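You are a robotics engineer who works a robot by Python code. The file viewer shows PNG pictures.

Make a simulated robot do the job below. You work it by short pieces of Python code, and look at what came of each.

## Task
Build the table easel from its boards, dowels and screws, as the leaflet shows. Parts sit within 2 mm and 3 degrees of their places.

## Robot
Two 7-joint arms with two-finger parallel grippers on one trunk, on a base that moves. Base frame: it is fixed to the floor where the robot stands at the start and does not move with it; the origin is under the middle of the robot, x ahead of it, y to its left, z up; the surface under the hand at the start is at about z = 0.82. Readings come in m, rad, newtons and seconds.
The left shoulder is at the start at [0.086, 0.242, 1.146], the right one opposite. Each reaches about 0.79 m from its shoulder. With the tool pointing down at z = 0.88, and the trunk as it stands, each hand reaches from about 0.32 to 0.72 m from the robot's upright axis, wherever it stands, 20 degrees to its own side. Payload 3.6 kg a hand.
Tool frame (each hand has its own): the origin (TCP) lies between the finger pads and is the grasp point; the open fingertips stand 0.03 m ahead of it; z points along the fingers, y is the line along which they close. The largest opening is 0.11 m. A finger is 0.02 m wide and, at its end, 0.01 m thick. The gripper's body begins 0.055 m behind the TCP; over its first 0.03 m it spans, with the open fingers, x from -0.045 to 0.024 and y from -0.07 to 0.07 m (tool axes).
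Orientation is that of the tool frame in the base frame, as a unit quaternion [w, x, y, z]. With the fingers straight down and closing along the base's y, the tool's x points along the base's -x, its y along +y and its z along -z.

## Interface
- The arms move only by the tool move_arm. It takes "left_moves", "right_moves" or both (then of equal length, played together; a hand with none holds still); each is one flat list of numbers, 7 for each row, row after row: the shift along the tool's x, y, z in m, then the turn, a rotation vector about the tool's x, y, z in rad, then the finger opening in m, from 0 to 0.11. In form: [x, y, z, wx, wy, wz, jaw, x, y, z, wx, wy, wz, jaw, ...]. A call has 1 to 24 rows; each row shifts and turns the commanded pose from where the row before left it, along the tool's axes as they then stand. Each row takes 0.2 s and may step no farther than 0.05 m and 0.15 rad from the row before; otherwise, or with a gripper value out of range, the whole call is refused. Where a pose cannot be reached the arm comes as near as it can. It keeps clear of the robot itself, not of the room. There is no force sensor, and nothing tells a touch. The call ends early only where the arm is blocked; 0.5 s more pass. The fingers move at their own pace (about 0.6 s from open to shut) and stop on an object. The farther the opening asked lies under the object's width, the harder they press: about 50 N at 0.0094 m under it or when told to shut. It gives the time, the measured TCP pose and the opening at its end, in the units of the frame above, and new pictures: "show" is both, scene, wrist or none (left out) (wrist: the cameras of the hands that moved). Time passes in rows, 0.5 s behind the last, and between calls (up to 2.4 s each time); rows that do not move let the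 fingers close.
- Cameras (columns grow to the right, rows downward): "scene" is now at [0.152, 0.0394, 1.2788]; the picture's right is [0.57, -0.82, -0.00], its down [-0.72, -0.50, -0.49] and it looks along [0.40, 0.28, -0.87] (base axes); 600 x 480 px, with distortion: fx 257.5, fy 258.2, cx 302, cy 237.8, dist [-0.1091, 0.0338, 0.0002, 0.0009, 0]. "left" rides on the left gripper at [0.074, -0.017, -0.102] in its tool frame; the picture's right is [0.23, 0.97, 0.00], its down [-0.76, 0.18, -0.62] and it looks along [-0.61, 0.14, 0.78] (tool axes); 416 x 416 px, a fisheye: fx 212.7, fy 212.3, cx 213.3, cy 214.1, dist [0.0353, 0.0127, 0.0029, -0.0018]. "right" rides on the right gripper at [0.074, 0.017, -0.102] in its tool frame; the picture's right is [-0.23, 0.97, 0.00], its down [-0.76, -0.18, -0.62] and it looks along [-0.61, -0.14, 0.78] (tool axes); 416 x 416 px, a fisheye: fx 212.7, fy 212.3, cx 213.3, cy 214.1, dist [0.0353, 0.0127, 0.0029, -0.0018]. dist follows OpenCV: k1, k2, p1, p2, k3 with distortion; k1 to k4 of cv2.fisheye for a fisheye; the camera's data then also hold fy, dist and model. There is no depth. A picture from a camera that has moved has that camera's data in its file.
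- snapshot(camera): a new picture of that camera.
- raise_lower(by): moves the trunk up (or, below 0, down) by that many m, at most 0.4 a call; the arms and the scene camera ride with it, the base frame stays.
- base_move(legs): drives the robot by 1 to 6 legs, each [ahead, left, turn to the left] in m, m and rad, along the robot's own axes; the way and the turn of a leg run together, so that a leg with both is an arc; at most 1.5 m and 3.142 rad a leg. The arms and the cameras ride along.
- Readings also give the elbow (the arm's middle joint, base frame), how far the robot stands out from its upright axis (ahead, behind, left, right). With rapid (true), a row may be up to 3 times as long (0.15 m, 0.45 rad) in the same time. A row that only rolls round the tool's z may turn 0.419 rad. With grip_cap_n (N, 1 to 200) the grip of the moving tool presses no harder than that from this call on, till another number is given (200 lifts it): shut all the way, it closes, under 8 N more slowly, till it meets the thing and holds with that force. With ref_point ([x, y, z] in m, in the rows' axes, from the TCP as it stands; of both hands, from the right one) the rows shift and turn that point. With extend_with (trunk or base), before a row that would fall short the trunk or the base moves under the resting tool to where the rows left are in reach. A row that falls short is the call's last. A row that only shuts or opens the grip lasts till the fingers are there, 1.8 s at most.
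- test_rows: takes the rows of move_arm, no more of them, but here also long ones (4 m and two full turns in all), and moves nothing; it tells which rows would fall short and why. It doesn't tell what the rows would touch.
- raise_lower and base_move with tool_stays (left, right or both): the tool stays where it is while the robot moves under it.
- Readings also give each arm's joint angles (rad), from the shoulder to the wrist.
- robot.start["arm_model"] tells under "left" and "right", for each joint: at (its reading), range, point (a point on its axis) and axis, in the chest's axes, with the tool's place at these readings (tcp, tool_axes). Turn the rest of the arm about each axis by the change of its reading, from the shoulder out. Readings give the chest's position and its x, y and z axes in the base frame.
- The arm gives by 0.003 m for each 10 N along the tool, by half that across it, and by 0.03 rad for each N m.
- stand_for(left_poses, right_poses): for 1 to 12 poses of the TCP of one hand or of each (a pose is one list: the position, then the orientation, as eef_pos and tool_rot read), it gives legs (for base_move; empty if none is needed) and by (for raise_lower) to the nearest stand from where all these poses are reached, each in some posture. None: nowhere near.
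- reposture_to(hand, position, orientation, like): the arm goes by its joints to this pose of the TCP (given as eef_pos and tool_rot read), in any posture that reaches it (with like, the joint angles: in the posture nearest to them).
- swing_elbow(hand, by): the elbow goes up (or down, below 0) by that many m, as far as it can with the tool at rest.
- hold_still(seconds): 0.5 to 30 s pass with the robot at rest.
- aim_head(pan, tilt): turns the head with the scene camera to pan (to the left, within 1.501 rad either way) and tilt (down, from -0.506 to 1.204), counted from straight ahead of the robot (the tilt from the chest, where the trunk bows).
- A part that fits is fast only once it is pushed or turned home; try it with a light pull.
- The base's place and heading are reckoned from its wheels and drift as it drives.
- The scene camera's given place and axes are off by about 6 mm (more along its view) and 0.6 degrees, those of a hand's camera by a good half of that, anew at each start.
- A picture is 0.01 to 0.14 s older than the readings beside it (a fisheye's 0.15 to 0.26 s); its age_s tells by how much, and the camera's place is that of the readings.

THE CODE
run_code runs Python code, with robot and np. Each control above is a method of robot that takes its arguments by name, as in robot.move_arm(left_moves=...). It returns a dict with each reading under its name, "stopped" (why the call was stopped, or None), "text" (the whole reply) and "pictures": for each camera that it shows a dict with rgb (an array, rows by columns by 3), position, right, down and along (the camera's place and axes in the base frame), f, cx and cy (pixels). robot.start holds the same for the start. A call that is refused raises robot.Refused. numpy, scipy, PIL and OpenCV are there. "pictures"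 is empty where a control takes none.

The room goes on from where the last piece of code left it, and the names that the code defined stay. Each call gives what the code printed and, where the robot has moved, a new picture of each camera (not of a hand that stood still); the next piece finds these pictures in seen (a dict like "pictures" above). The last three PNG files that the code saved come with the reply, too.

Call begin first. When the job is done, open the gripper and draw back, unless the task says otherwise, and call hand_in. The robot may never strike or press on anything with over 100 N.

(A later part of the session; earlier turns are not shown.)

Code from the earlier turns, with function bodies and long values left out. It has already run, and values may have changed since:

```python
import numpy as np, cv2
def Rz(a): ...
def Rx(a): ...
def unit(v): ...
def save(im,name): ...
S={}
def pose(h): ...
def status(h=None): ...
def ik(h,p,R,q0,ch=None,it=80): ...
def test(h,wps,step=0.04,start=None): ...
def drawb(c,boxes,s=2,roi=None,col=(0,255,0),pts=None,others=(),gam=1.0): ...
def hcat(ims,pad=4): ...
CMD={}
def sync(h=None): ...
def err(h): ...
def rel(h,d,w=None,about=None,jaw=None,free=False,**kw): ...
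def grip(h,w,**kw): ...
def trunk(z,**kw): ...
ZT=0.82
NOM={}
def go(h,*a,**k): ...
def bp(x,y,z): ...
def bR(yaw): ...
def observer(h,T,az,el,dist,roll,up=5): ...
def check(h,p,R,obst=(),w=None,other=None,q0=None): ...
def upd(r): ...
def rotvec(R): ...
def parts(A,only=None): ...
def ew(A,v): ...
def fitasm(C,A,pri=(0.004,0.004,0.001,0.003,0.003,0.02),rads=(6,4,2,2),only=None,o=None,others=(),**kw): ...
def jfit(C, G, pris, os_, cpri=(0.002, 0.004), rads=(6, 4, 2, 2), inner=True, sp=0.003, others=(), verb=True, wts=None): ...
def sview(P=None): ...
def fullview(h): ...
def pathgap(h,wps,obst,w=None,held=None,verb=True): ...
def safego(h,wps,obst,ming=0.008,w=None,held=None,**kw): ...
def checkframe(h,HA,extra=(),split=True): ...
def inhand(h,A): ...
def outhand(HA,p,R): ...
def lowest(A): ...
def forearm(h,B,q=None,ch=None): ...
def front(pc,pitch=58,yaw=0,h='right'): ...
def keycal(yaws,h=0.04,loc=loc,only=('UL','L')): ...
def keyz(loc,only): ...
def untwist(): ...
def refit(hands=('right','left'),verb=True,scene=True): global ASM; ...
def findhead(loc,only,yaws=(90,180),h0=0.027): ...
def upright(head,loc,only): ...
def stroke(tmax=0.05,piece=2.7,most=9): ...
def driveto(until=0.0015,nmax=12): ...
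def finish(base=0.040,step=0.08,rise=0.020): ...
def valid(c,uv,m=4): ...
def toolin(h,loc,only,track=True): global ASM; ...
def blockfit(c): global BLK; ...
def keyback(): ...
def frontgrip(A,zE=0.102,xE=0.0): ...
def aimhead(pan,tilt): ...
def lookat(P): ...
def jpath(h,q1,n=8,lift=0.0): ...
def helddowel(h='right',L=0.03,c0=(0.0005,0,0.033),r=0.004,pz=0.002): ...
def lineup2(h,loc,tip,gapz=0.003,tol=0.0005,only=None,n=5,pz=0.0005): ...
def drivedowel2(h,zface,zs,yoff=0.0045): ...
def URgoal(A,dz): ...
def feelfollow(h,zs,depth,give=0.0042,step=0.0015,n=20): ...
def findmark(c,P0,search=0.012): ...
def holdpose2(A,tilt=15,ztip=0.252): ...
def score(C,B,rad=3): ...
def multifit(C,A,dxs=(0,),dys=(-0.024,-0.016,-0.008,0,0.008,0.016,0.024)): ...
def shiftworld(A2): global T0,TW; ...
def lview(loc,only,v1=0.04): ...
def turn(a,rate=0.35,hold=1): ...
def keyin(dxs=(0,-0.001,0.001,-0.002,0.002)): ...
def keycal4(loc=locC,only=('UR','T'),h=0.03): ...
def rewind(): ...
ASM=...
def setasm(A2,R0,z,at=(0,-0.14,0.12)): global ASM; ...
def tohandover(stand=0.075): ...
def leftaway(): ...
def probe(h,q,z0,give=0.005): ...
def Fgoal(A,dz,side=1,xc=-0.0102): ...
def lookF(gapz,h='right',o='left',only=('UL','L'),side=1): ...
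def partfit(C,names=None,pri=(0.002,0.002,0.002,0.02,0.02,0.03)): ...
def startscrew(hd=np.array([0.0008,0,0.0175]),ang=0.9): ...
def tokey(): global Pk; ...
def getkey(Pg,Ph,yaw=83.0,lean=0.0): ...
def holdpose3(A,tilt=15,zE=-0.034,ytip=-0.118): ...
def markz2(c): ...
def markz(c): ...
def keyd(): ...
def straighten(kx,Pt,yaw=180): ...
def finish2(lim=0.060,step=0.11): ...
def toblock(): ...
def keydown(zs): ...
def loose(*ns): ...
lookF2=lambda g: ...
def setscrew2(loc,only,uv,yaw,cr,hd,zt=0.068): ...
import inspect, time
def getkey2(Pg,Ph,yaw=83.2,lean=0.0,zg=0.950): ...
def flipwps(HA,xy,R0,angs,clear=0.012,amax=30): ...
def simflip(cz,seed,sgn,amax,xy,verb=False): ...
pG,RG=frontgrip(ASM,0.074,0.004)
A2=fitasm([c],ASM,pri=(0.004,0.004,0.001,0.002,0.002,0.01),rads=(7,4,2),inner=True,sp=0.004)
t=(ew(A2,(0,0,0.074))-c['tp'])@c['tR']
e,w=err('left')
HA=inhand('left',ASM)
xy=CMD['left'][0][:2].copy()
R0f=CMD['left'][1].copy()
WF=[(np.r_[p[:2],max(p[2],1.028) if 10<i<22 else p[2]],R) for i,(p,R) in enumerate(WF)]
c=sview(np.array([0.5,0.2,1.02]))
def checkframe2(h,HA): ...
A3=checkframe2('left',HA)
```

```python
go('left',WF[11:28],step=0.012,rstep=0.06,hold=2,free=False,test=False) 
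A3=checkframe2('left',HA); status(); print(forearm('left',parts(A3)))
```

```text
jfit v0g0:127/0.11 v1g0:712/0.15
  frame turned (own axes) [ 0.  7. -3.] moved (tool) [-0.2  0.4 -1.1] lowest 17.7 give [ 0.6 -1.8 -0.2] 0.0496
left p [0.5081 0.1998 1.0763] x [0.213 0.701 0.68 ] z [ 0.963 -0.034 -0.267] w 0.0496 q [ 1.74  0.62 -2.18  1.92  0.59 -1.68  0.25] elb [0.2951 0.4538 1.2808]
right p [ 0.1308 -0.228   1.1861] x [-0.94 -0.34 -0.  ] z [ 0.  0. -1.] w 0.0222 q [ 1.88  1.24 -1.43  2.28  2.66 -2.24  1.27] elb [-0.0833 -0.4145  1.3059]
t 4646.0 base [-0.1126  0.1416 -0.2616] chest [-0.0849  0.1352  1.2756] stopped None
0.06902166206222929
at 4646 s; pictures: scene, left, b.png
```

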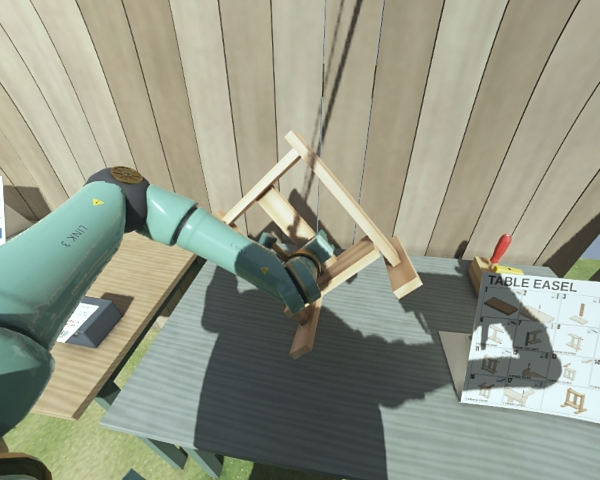

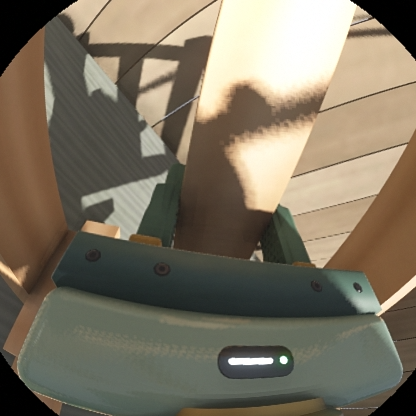

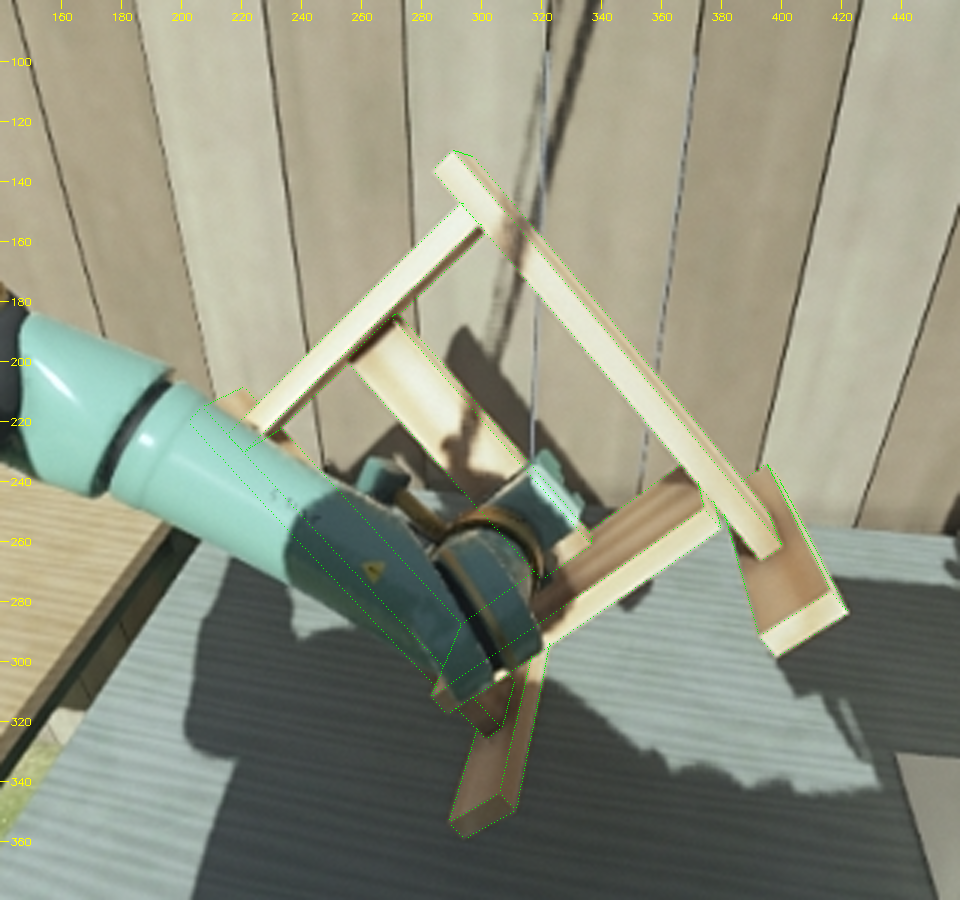

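```python
go('left',WF[28:],step=0.012,rstep=0.06,hold=3,free=False,test=False) 
A3=checkframe2('left',HA); status(); print('tilt',(rotvec(A3['R'])*1e3).round(1), A3['p'], err('left'))
```

```text
jfit v0g0:124/0.11 v1g0:747/0.17
  frame turned (own axes) [-1. 10. -2.] moved (tool) [ 1.6  0.3 -0.5] lowest 17.7 give [-1.1 -1.   0. ] 0.0496
left p [0.5064 0.2006 0.9906] x [0.009 0.001 1.   ] z [ 1.    -0.029 -0.009] w 0.0496 q [ 1.4   0.51 -2.18  1.63  0.26 -1.88 -0.27] elb [0.29   0.4231 1.1834]
right p [ 0.1307 -0.2279  1.1861] x [-0.94 -0.34 -0.  ] z [ 0.  0. -1.] w 0.0222 q [ 1.88  1.24 -1.43  2.28  2.66 -2.24  1.27] elb [-0.0833 -0.4145  1.3059]
t 4650.4 base [-0.1127  0.1416 -0.2616] chest [-0.0849  0.1353  1.2754] stopped None
tilt [ -0.5  19.2 -27.1] [0.5002 0.2012 0.9194] (array([-0.0011, -0.001 ,  0.    ]), array([0.0005, 0.0097, 0.0034]))
at 4650 s; pictures: scene, left, b.png
```

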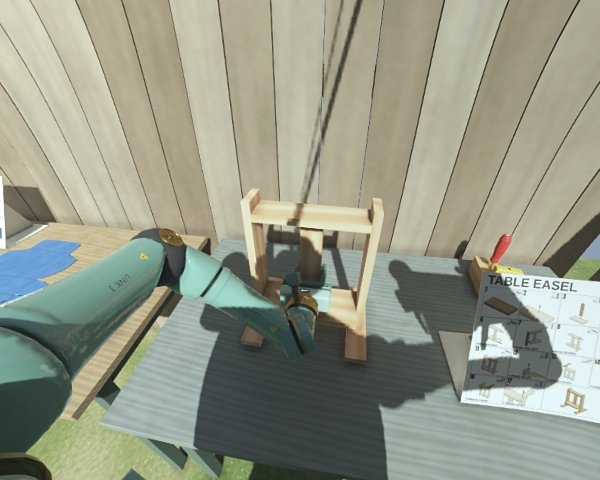

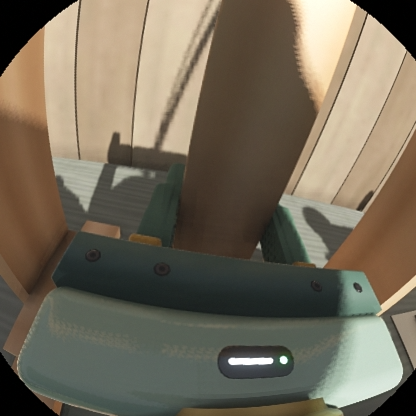

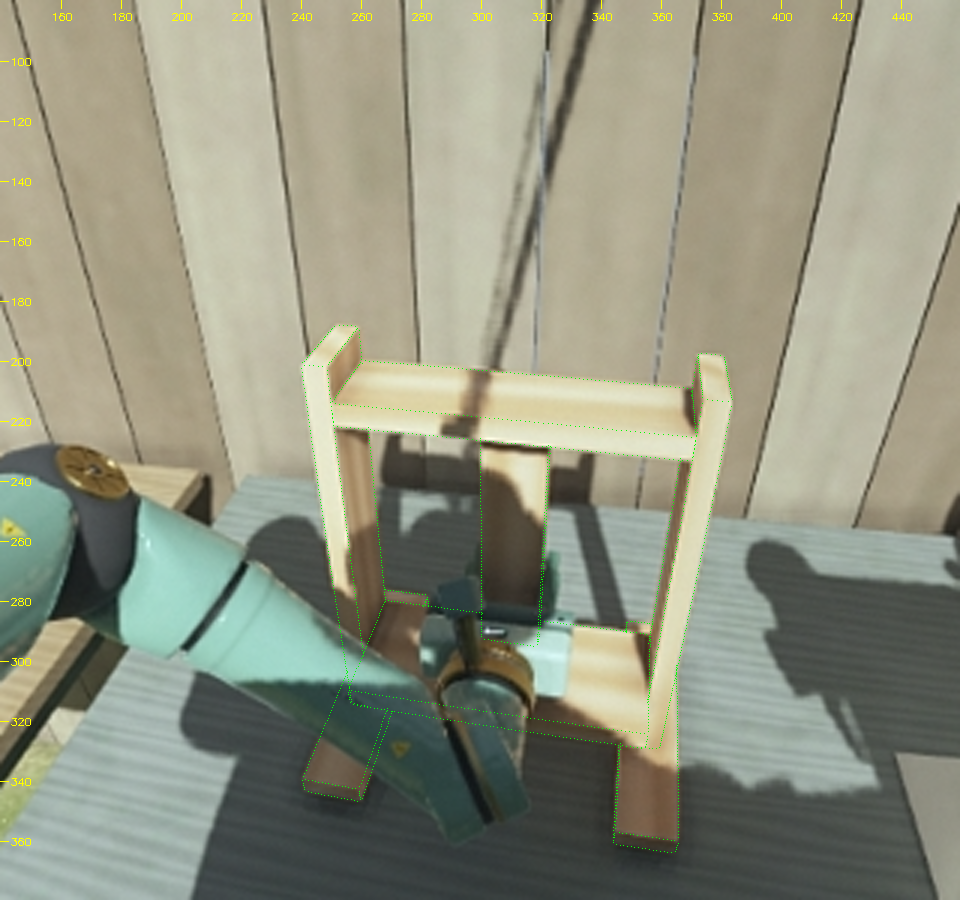

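```python
rel('left',(0,0,-0.009),w=(0,-0.013,0),step=0.004,hold=2); print(pose('left')[0],err('left'))
for i in range(8):
    rel('left',(0,0,-0.002),step=0.002,hold=2); e,w=err('left'); z=pose('left')[0][2]; print('z %.4f'%z,(e*1e3).round(1),(w*1e3).round(1))
    if e[2]>0.003 or CMD['left'][0][2]<0.9685: break
A3=checkframe2('left',HA); print('tilt',(rotvec(A3['R'])*1e3).round(1), A3['p'])
```

```text
[0.5075 0.2008 0.9822] (array([ 0.    , -0.0008,  0.0006]), array([-0.0002,  0.0099, -0.0065]))
z 0.9807 [ 0.2 -0.9  1.1] [-0.7  7.1 -6.5]
z 0.9768 [ 0.3 -1.8 -0.8] [-0.7  7.1 -6.5]
z 0.9752 [-0.2 -1.  -0.4] [ 1.2  9.6 -5.1]
z 0.9734 [ 0.5 -1.2 -0.2] [-0.7  7.1 -6.5]
z 0.9730 [-0.1 -0.5  1.4] [-0.7  7.1 -3.7]
z 0.9730 [-0.1 -0.5  3.4] [-0.7  7.1 -3.7]
  jfit v0g0:129/0.16 v1g0:724/0.17
  frame turned (own axes) [ 3. 11. -2.] moved (tool) [ 1.2  0.2 -1.4] lowest 1.1 give [-0.1 -0.5  3.4] 0.0496
tilt [  1.7   4.7 -34.6] [0.5013 0.2019 0.9013]
at 4656 s; pictures: scene, left, b.png
```

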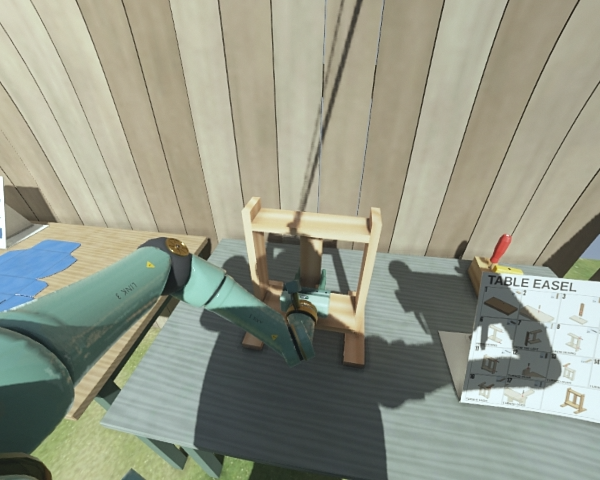

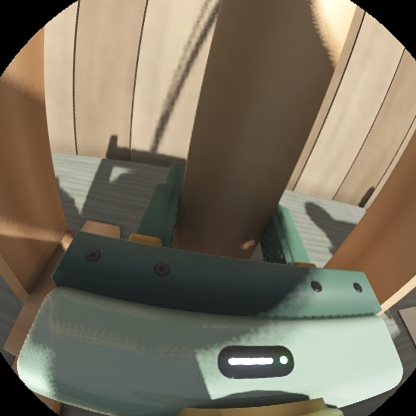

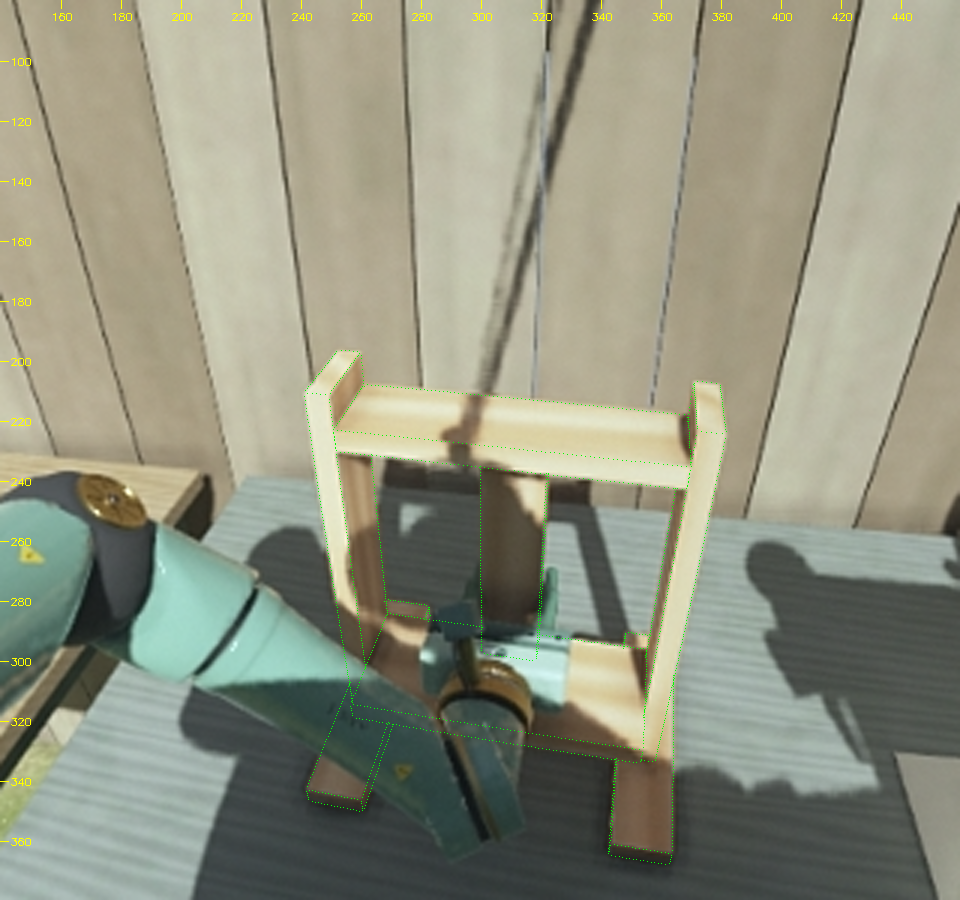

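```python
rel('left',(0,0,0.0022),hold=1); print(err('left'))
print(grip('left',0.057),grip('left',0.08))
ASM=dict(ASM,p=np.r_[A3['p'][:2],ZT+0.0795],R=Rz(np.degrees(rotvec(A3['R'])[2])))
sync('left'); p,R=CMD['left']
safego('left',[(p-R[:,2]*0.05+[0,0,0.006],R),(p-R[:,2]*0.14+[0,0,0.02],R)],parts(ASM),step=0.02,hold=2)
C=[fullview('left'),sview()]
A2=fitasm(C[:1],ASM,pri=(0.006,0.006,0.001,0.002,0.002,0.02),rads=(7,4,2),inner=True,sp=0.004)
setasm(A2,np.eye(3),ZT+0.0795,at=(0,0,0.1))
A_,G,C2=partfit(C,['M']); A_,G,C2=partfit(C)
save(drawb(C[0],parts(A2),s=2),'a.png'); status()
```

```text
(array([-0.0001, -0.0005,  0.0012]), array([ 0.0012,  0.0096, -0.0051]))
0.0567 0.0796
  path: parts 0.013 other hand 0.389 table 0.104 arm 0.080 ik 0.0000 [ 1.11  0.6  -2.03  2.    0.25 -2.42 -0.22]
  fit n 470/489 med 0.16 in 0.97 e [ 1.6 -0.4  0.2 -1.5 -0.7 -0.1] sd [0.1 0.1 0.1 0.8 1.3 1.6]
 ASM [0.5028 0.2016 0.8995] yaw -1.99
  M [-0.8  0.2 -0.1] [-1.  0.  5.]
  L [ 1.   0.  -0.1] [-1. -5.  6.]
  M [-1.  -0.2  0. ] [-0.  2. 20.]
  T [0.4 0.  0.3] [-1. -7.  2.]
  UL [-0.5 -0.9 -0.2] [1. 1. 6.]
  UR [-1.4  0.7  0.4] [-2. -1. -5.]
  FL [ 0.3 -0.3 -0.1] [3. 6. 1.]
  FR [-0.   0.6  0.4] [-6.  4.  2.]
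left p [0.368  0.2054 0.9906] x [-0.016 -0.     1.   ] z [ 0.999 -0.037  0.016] w 0.0796 q [ 1.11  0.61 -2.03  2.01  0.25 -2.42 -0.22] elb [0.252  0.4608 1.1236]
right p [ 0.1301 -0.2272  1.186 ] x [-0.94 -0.34 -0.  ] z [ 0.  0. -1.] w 0.0222 q [ 1.88  1.24 -1.43  2.28  2.66 -2.24  1.27] elb [-0.0833 -0.4145  1.3059]
t 4660.8 base [-0.1126  0.1416 -0.2616] chest [-0.0861  0.1354  1.2747] stopped None
at 4661 s; pictures: scene, left, a.png
```

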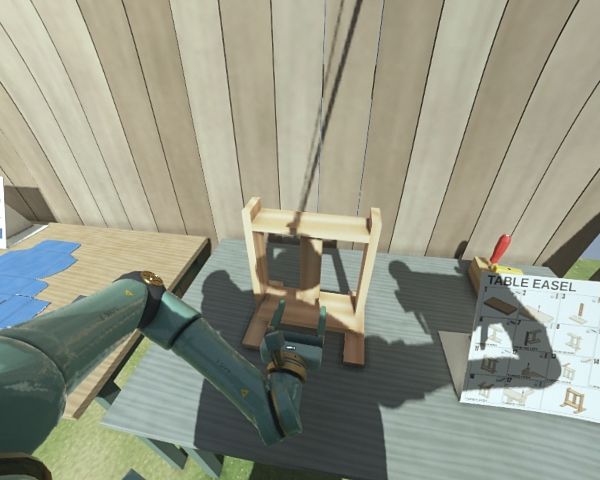

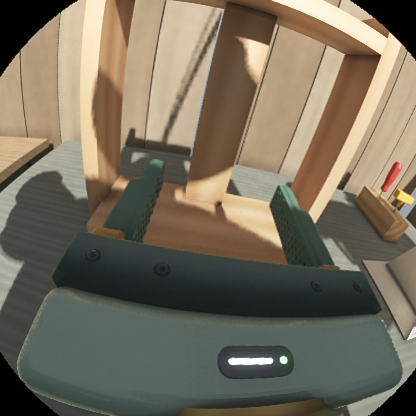

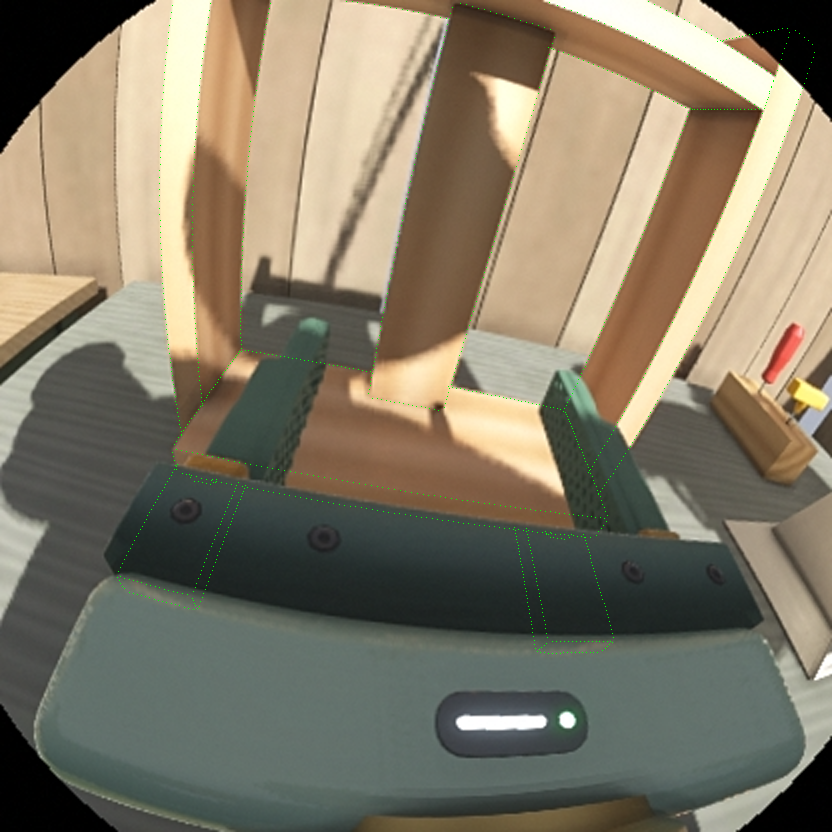

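```python
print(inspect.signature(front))
VF=[C[0]]
p,R=CMD['left']
safego('left',[(p-R[:,2]*0.03+[0,0,0.03],R,0.08)],parts(ASM),step=0.03,hold=0)
trunk(1.40,tool_stays='left'); status()
T=ew(ASM,(-0.01,0,0.09))
for az,el,dist in ((-2,35,0.36),(-40,25,0.36),(-65,20,0.36)):
    p,R=observer('left',T,az,el,dist,0,up=10); print(az,p.round(3),R[:,0].round(2),R[:,2].round(2)); check('left',p,R,parts(ASM),w=0.08)
    p,R=observer('left',T,az,el,dist,180,up=10); print(az,p.round(3),R[:,0].round(2),R[:,2].round(2)); check('left',p,R,parts(ASM),w=0.08)
```

```text
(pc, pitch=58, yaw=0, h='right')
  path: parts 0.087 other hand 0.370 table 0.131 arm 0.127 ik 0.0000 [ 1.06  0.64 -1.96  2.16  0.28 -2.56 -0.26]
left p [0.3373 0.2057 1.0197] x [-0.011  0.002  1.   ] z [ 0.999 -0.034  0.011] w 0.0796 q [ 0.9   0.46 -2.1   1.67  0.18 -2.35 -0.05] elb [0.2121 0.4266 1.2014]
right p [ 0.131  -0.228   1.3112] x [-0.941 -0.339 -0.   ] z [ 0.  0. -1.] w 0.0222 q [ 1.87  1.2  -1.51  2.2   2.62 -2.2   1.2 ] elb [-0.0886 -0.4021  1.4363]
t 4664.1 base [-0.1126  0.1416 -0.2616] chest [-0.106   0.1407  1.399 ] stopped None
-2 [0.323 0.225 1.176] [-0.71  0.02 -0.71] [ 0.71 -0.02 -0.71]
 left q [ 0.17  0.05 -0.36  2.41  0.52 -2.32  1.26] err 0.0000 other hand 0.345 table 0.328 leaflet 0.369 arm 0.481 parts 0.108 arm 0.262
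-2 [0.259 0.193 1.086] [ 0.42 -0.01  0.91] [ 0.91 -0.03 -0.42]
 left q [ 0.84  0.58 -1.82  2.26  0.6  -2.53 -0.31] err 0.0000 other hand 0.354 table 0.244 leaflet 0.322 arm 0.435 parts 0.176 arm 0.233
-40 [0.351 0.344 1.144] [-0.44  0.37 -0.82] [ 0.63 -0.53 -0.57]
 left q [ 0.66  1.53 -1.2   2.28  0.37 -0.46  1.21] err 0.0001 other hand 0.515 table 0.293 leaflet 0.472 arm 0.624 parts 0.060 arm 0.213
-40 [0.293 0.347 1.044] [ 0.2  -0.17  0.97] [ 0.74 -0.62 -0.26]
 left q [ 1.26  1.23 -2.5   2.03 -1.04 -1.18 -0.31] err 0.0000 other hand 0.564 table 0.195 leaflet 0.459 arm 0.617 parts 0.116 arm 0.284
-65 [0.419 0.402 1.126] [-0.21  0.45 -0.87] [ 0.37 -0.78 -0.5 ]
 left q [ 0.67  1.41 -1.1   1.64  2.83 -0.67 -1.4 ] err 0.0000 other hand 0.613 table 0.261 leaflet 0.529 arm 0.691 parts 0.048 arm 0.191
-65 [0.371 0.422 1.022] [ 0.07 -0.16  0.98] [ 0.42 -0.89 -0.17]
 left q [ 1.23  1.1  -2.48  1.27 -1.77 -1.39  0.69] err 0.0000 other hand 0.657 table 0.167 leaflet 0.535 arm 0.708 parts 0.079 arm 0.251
at 4664 s; pictures: scene, right, left
```

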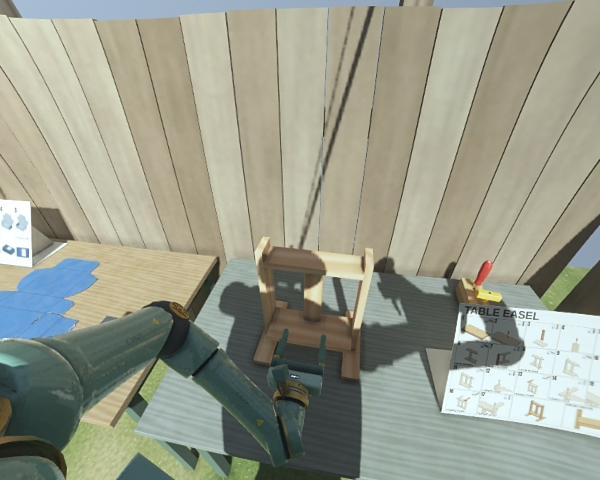

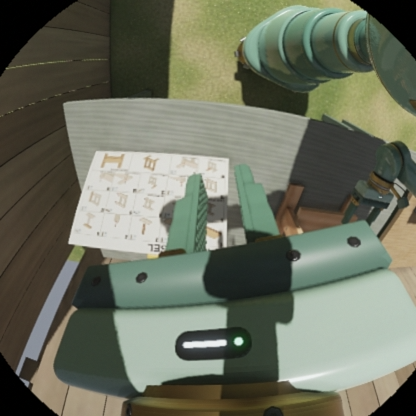

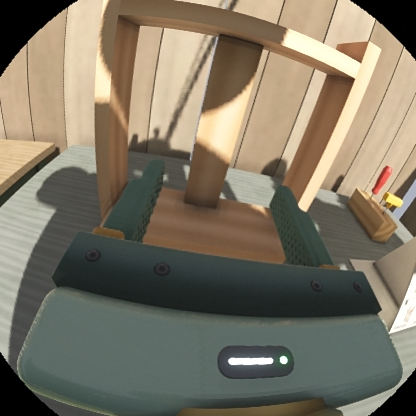

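```python
ims=[]
for az,el,dist in ((-2,33,0.34),(-40,25,0.35),(-62,18,0.37)):
    p,R=observer('left',T,az,el,dist,180,up=-8) 
    cand=[]
    for up in (-25,25):
        p,R=observer('left',T,az,el,dist,180,up=up); d=unit(T-(p+R@NOM['left'][0])); cand.append((d@(R@NOM['left'][1])[:,1],p,R))
    _,p,R=min(cand,key=lambda a:a[0]); print(az,_,p.round(3),R[:,2].round(2))
    # keep the camera where it was meant, but tip the hand so that the easel is above the fingers in the picture
    z=unit(T-(p+R@NOM['left'][0])); 
    check('left',p,R,parts(ASM),w=0.03)
print(NOM['left'])
```

```text
-2 -0.8864359841271618 [0.199 0.195 1.049] [ 0.53 -0.02 -0.85]
 left q [ 0.88  0.6  -1.71  2.36  1.11 -2.33 -0.36] err 0.0001 other hand 0.329 table 0.198 leaflet 0.358 arm 0.448 parts 0.225 arm 0.226
-40 -0.8864359841271617 [0.246 0.387 1.012] [ 0.49 -0.41 -0.77]
 left q [ 1.49  1.46 -2.54  2.24 -0.21 -0.57 -1.4 ] err 0.0000 other hand 0.580 table 0.162 leaflet 0.521 arm 0.631 parts 0.175 arm 0.284
-62 -0.8864359841271615 [0.324 0.483 0.98 ] [ 0.34 -0.65 -0.68]
 left q [ 1.45  1.37 -2.51  1.55 -2.56 -0.56  0.76] err 0.0002 other hand 0.704 table 0.132 leaflet 0.607 arm 0.733 parts 0.164 arm 0.283
(array([ 0.074 , -0.0173, -0.102 ]), array([[ 0.2273, -0.762 , -0.6064],
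       [ 0.9738,  0.1776,  0.1418],
       [-0.0003, -0.6228,  0.7824]]))
at 4664 s; pictures: none, as the robot has not moved
```

```python
ims=[]
for az,el,dist in ((-2,33,0.34),(-40,25,0.36),(-60,18,0.38)):
    p,R=observer('left',T,az,el,dist,180,up=8)
    safego('left',[(p,R,0.08)],parts(ASM),ming=0.04,step=0.035,hold=2); print(err('left')[0]*1e3)
    c=fullview('left'); VF.append(c); ims.append(cv2.resize(c['rgb'][0:290,40:380],None,fx=2,fy=2,interpolation=cv2.INTER_CUBIC))
save(hcat(ims),'a.png')
A_,G,C2=partfit(VF,['M']); print(); A_,G,C2=partfit(VF)
status()
```

```text
path: parts 0.124 other hand 0.362 table 0.168 arm 0.174 ik 0.0000 [ 0.89  0.57 -1.89  2.18  0.56 -2.44 -0.29]
[0.913  0.4697 0.1179]
  path: parts 0.119 other hand 0.394 table 0.194 arm 0.222 ik 0.0000 [ 1.29  1.23 -2.53  2.04 -1.02 -1.15 -0.33]
[ 0.0307  0.5925 -0.2125]
  path: parts 0.104 other hand 0.586 table 0.162 arm 0.179 ik 0.0001 [ 1.22  1.16 -2.52  1.4  -1.67 -1.37  0.53]
[ 0.1922 -0.2593  0.5169]
  M [-0.1  0.3  0.4] [ 0. -0. 17.]

  L [ 0.3 -0.4 -0.1] [  1. -11.   4.]
  M [ 0.  -0.1  0. ] [-1. -1. 21.]
  T [-0.1 -0.  -0.4] [-2. -8.  2.]
  UL [ 0.  -0.7 -0. ] [-0. -0.  5.]
  UR [ 0.3  0.2 -1.1] [-4. -4.  1.]
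  FL [ 0.1 -1.  -0.4] [-12.  -0.   3.]
  FR [-0.3 -0.8  0.8] [-4.  3. -6.]
left p [0.3413 0.43   1.0172] x [ 0.082 -0.148  0.986] z [ 0.492 -0.854 -0.169] w 0.0796 q [ 1.05  1.23 -2.24  1.4  -1.84 -1.27  0.55] elb [0.1438 0.6184 1.3193]
right p [ 0.1311 -0.228   1.3112] x [-0.94  -0.34  -0.002] z [ 0.002  0.    -1.   ] w 0.0222 q [ 1.87  1.2  -1.51  2.2   2.62 -2.2   1.2 ] elb [-0.0903 -0.4028  1.4385]
t 4668.6 base [-0.1127  0.1416 -0.2616] chest [-0.1063  0.1404  1.3989] stopped None
at 4669 s; pictures: scene, left
```

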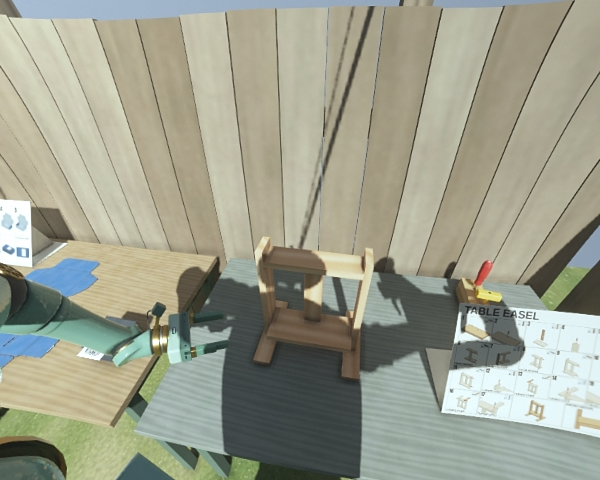

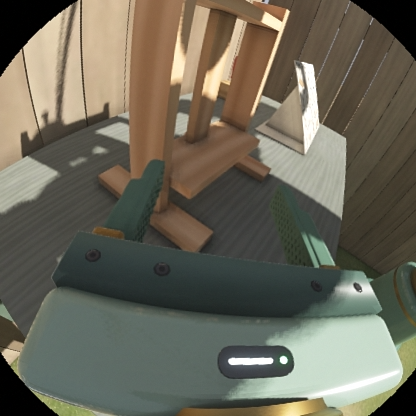

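```python
def big(c,x0,y0,x1,y1,s): 
    im=(255*(c['rgb'][y0:y1,x0:x1]/255.)**0.8).astype(np.uint8); return cv2.resize(im,None,fx=s,fy=s,interpolation=cv2.INTER_CUBIC)
save(big(VF[1],60,0,370,270,3),'a.png'); save(big(VF[2],60,0,370,270,3),'b.png'); save(big(VF[3],60,0,370,270,3),'c.png')
```

```text
at 4669 s; pictures: a.png, b.png, c.png
```

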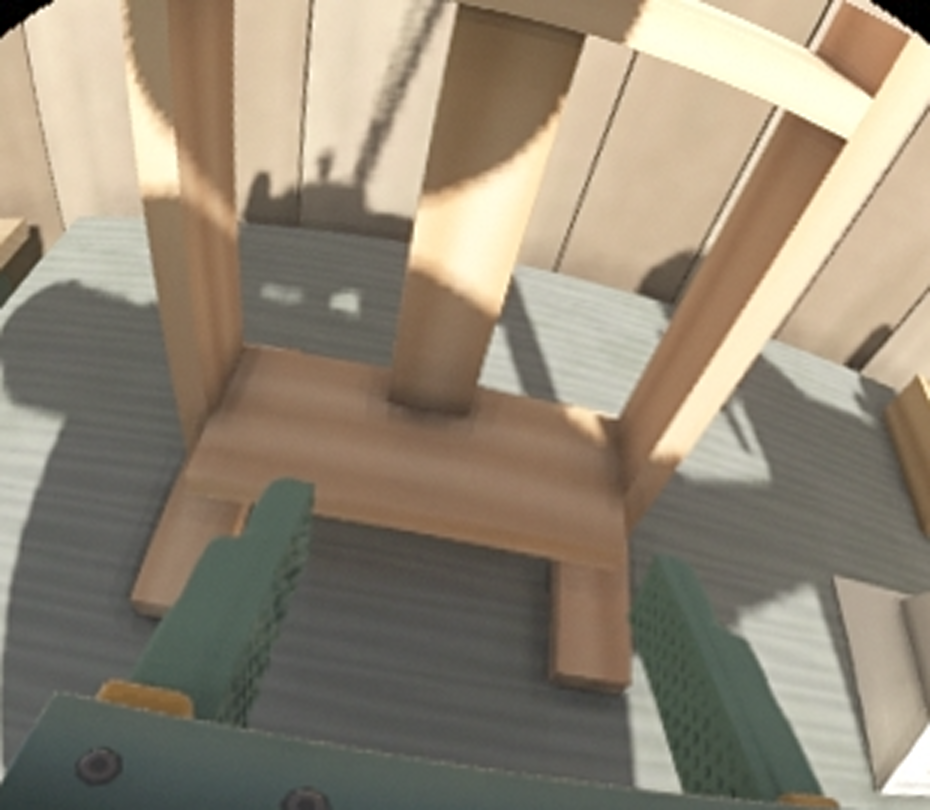

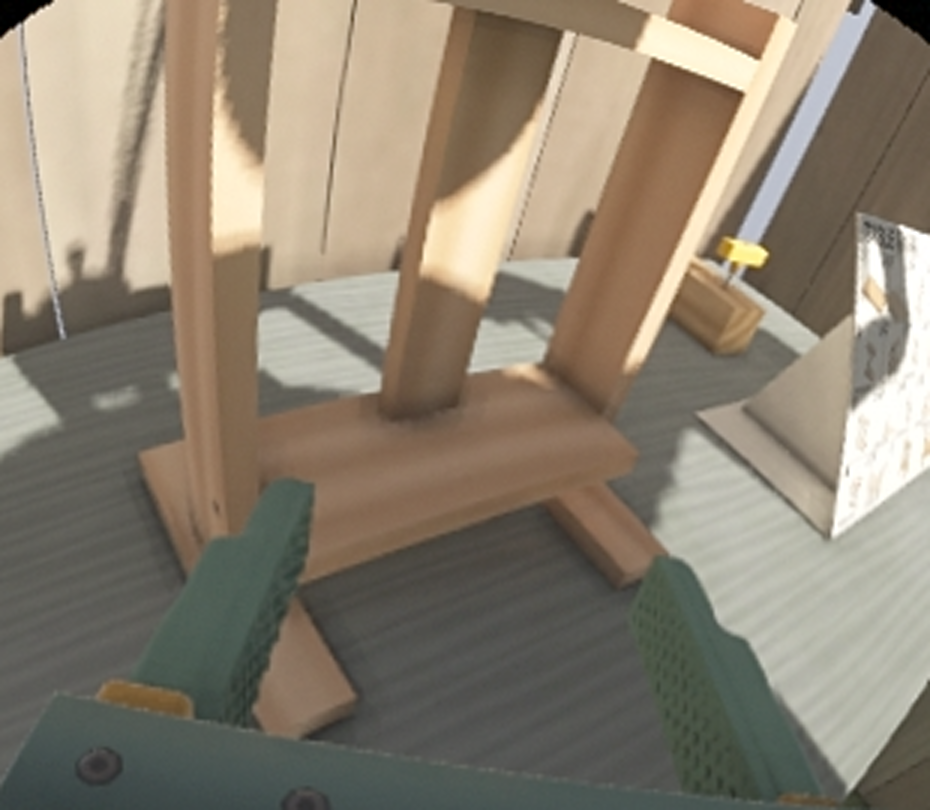

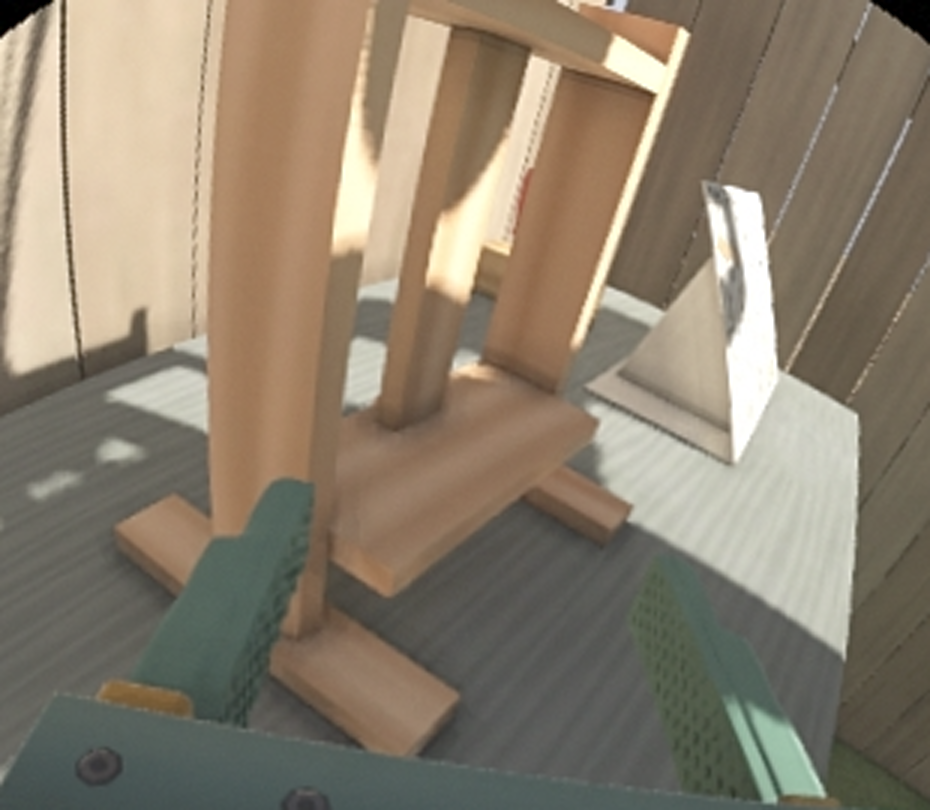

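```python
p,R=CMD['left']
safego('left',[(p+[-0.01,0.02,0.17],R,0.08)],parts(ASM),ming=0.04,step=0.035,hold=2)
c=fullview('left'); VF.append(c); save(big(c,60,0,370,270,3),'a.png')
A_,G,C2=partfit(VF,['M','T'])
qhome=ik('left',bp(0.30,0.28,1.22),bR(-10),np.array([1.31,1.04,-1.56,2.24,1.88,-1.78,1.59]))[0]
p,R=CMD['left']
pathgap('left',[(p+[-0.09,0.0,0.03],R,0.10)],parts(ASM)); status()
```

```text
path: parts 0.108 other hand 0.602 table 0.181 arm 0.198 ik 0.0000 [ 1.43  1.77 -2.05  1.88 -2.6  -0.85  1.02]
  M [0.1 0.1 0.4] [ 0. -2. 12.]
  T [0.1 0.7 0.1] [-0. -7. -3.]
  path: parts 0.140 other hand 0.578 table 0.338 arm 0.316 ik 0.0000 [ 1.19  2.06 -1.92  2.17 -2.6  -0.88  0.95]
left p [0.3309 0.4513 1.1867] x [ 0.083 -0.15   0.985] z [ 0.493 -0.853 -0.172] w 0.0796 q [ 1.25  1.77 -1.91  1.88 -2.53 -0.87  0.98] elb [0.0196 0.6768 1.3987]
right p [ 0.1315 -0.2276  1.3111] x [-0.94  -0.34   0.001] z [ 0.    -0.002 -1.   ] w 0.0222 q [ 1.87  1.2  -1.51  2.2   2.62 -2.2   1.2 ] elb [-0.0912 -0.4072  1.4381]
t 4670.1 base [-0.1126  0.1416 -0.2616] chest [-0.1046  0.1406  1.3989] stopped None
at 4670 s; pictures: scene, left, a.png
```

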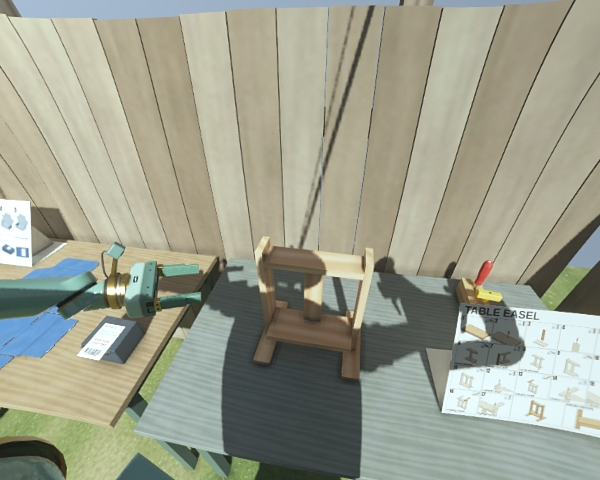

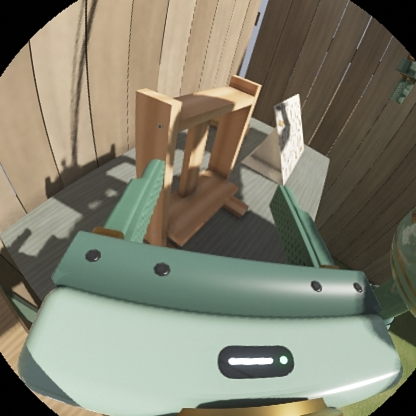

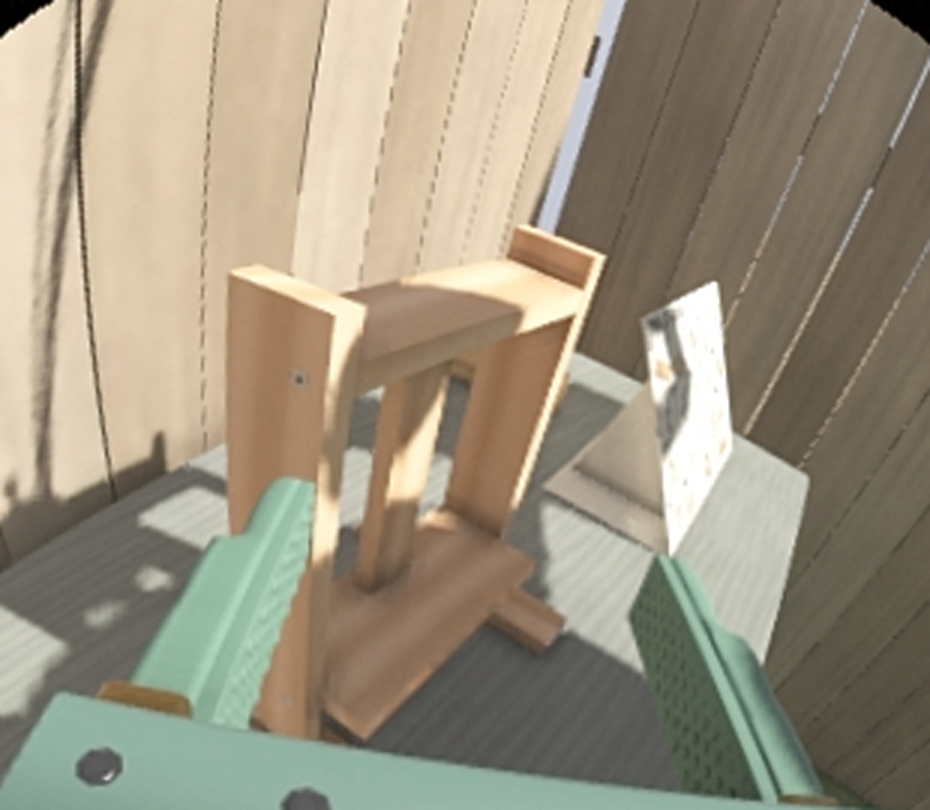

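```python
p,R=CMD['left']
safego('left',[(p+[-0.08,0.0,0.03],R,0.10)],parts(ASM),step=0.03,hold=1)
grip('right',0.10)
upd(robot.hold_still(seconds=2.0))
c=sview(np.array([0.5,-0.03,0.9])); 
A2=fitasm([c],ASM,pri=(0.006,0.006,0.001,0.002,0.002,0.02),rads=(7,4,2),inner=True,sp=0.004,maxd=1.2)
save(cv2.resize(c['rgb'][110:400,90:540],None,fx=3,fy=3,interpolation=cv2.INTER_CUBIC),'a.png'); status()
```

```text
path: parts 0.139 other hand 0.580 table 0.338 arm 0.315 ik 0.0000 [ 1.2   2.03 -1.9   2.14 -2.6  -0.87  0.96]
  fit n 1279/1417 med 0.16 in 0.85 e [-4.8 -4.1  5.8  2.   3.8 -2.2] sd [0.3 0.1 0.3 0.7 1.1 1.6]
left p [0.2522 0.4502 1.2157] x [ 0.083 -0.15   0.985] z [ 0.493 -0.853 -0.172] w 0.0998 q [ 1.11  2.   -1.86  2.13 -2.52 -0.89  0.89] elb [-0.0442  0.6795  1.4436]
right p [ 0.1307 -0.2279  1.3115] x [-0.941 -0.339  0.001] z [ 0.    -0.002 -1.   ] w 0.1001 q [ 1.86  1.21 -1.51  2.21  2.61 -2.19  1.2 ] elb [-0.0908 -0.4026  1.4378]
t 4675.4 base [-0.1126  0.1416 -0.2616] chest [-0.106   0.1414  1.4026] stopped None
at 4675 s; pictures: scene, right, left, a.png
```

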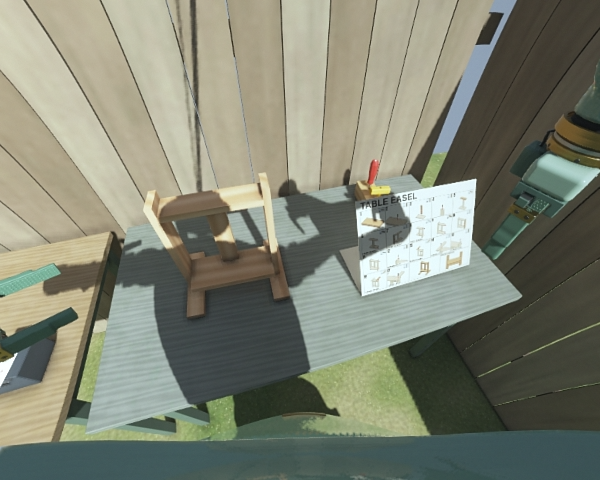

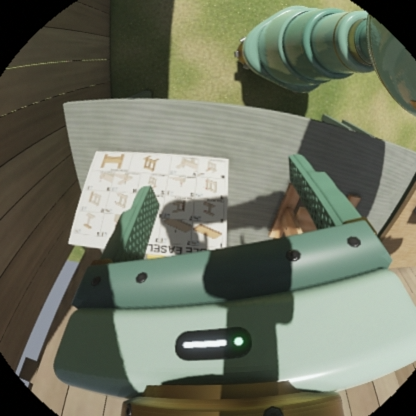

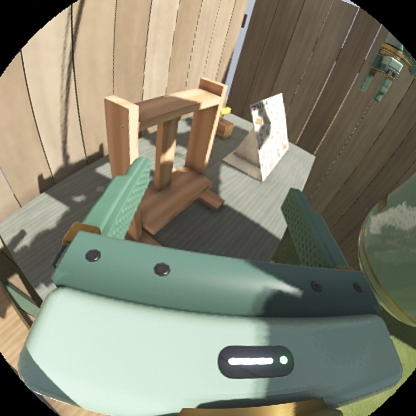

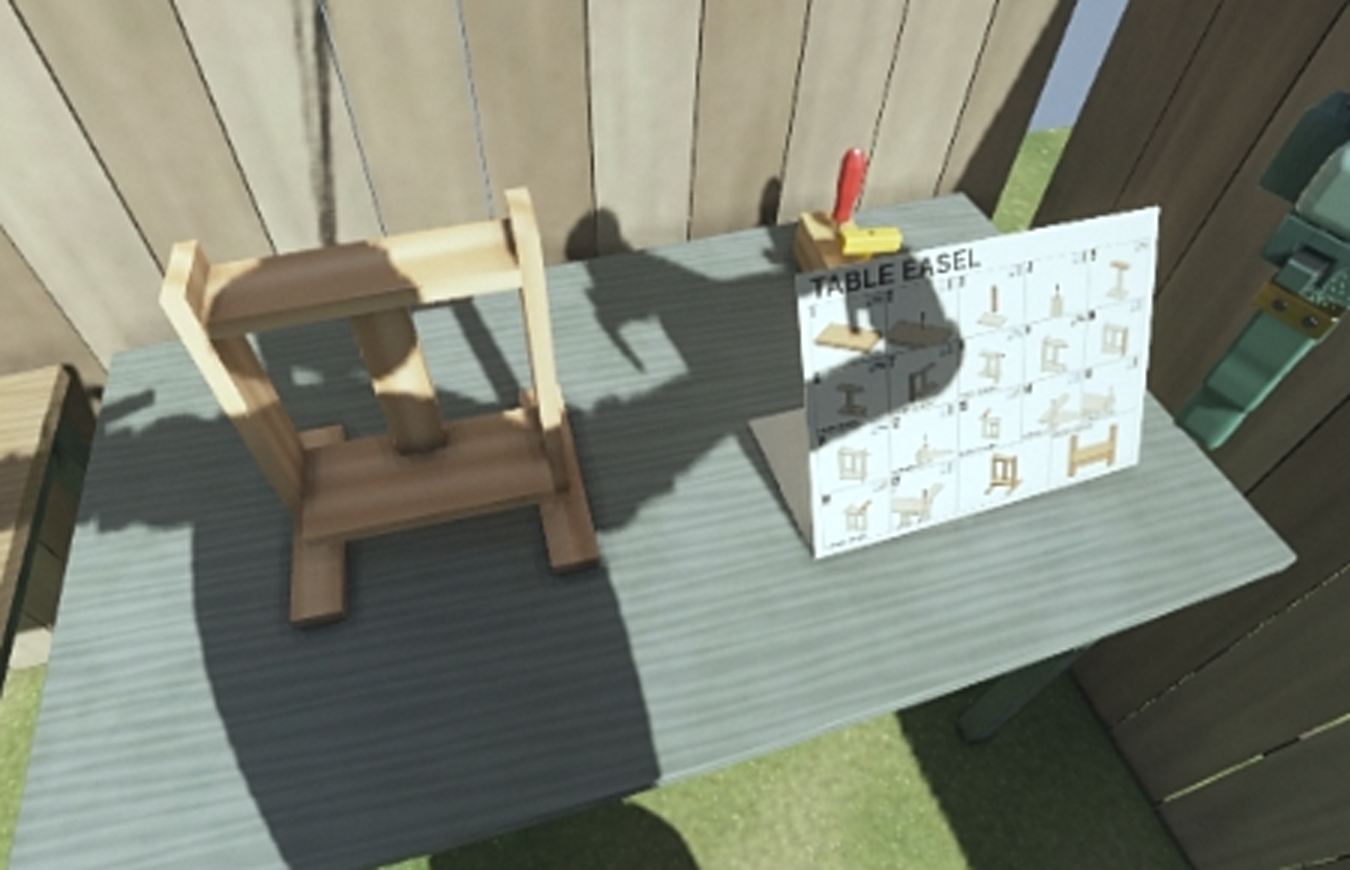

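Request:
hand_in()

```text
Handed in.
```

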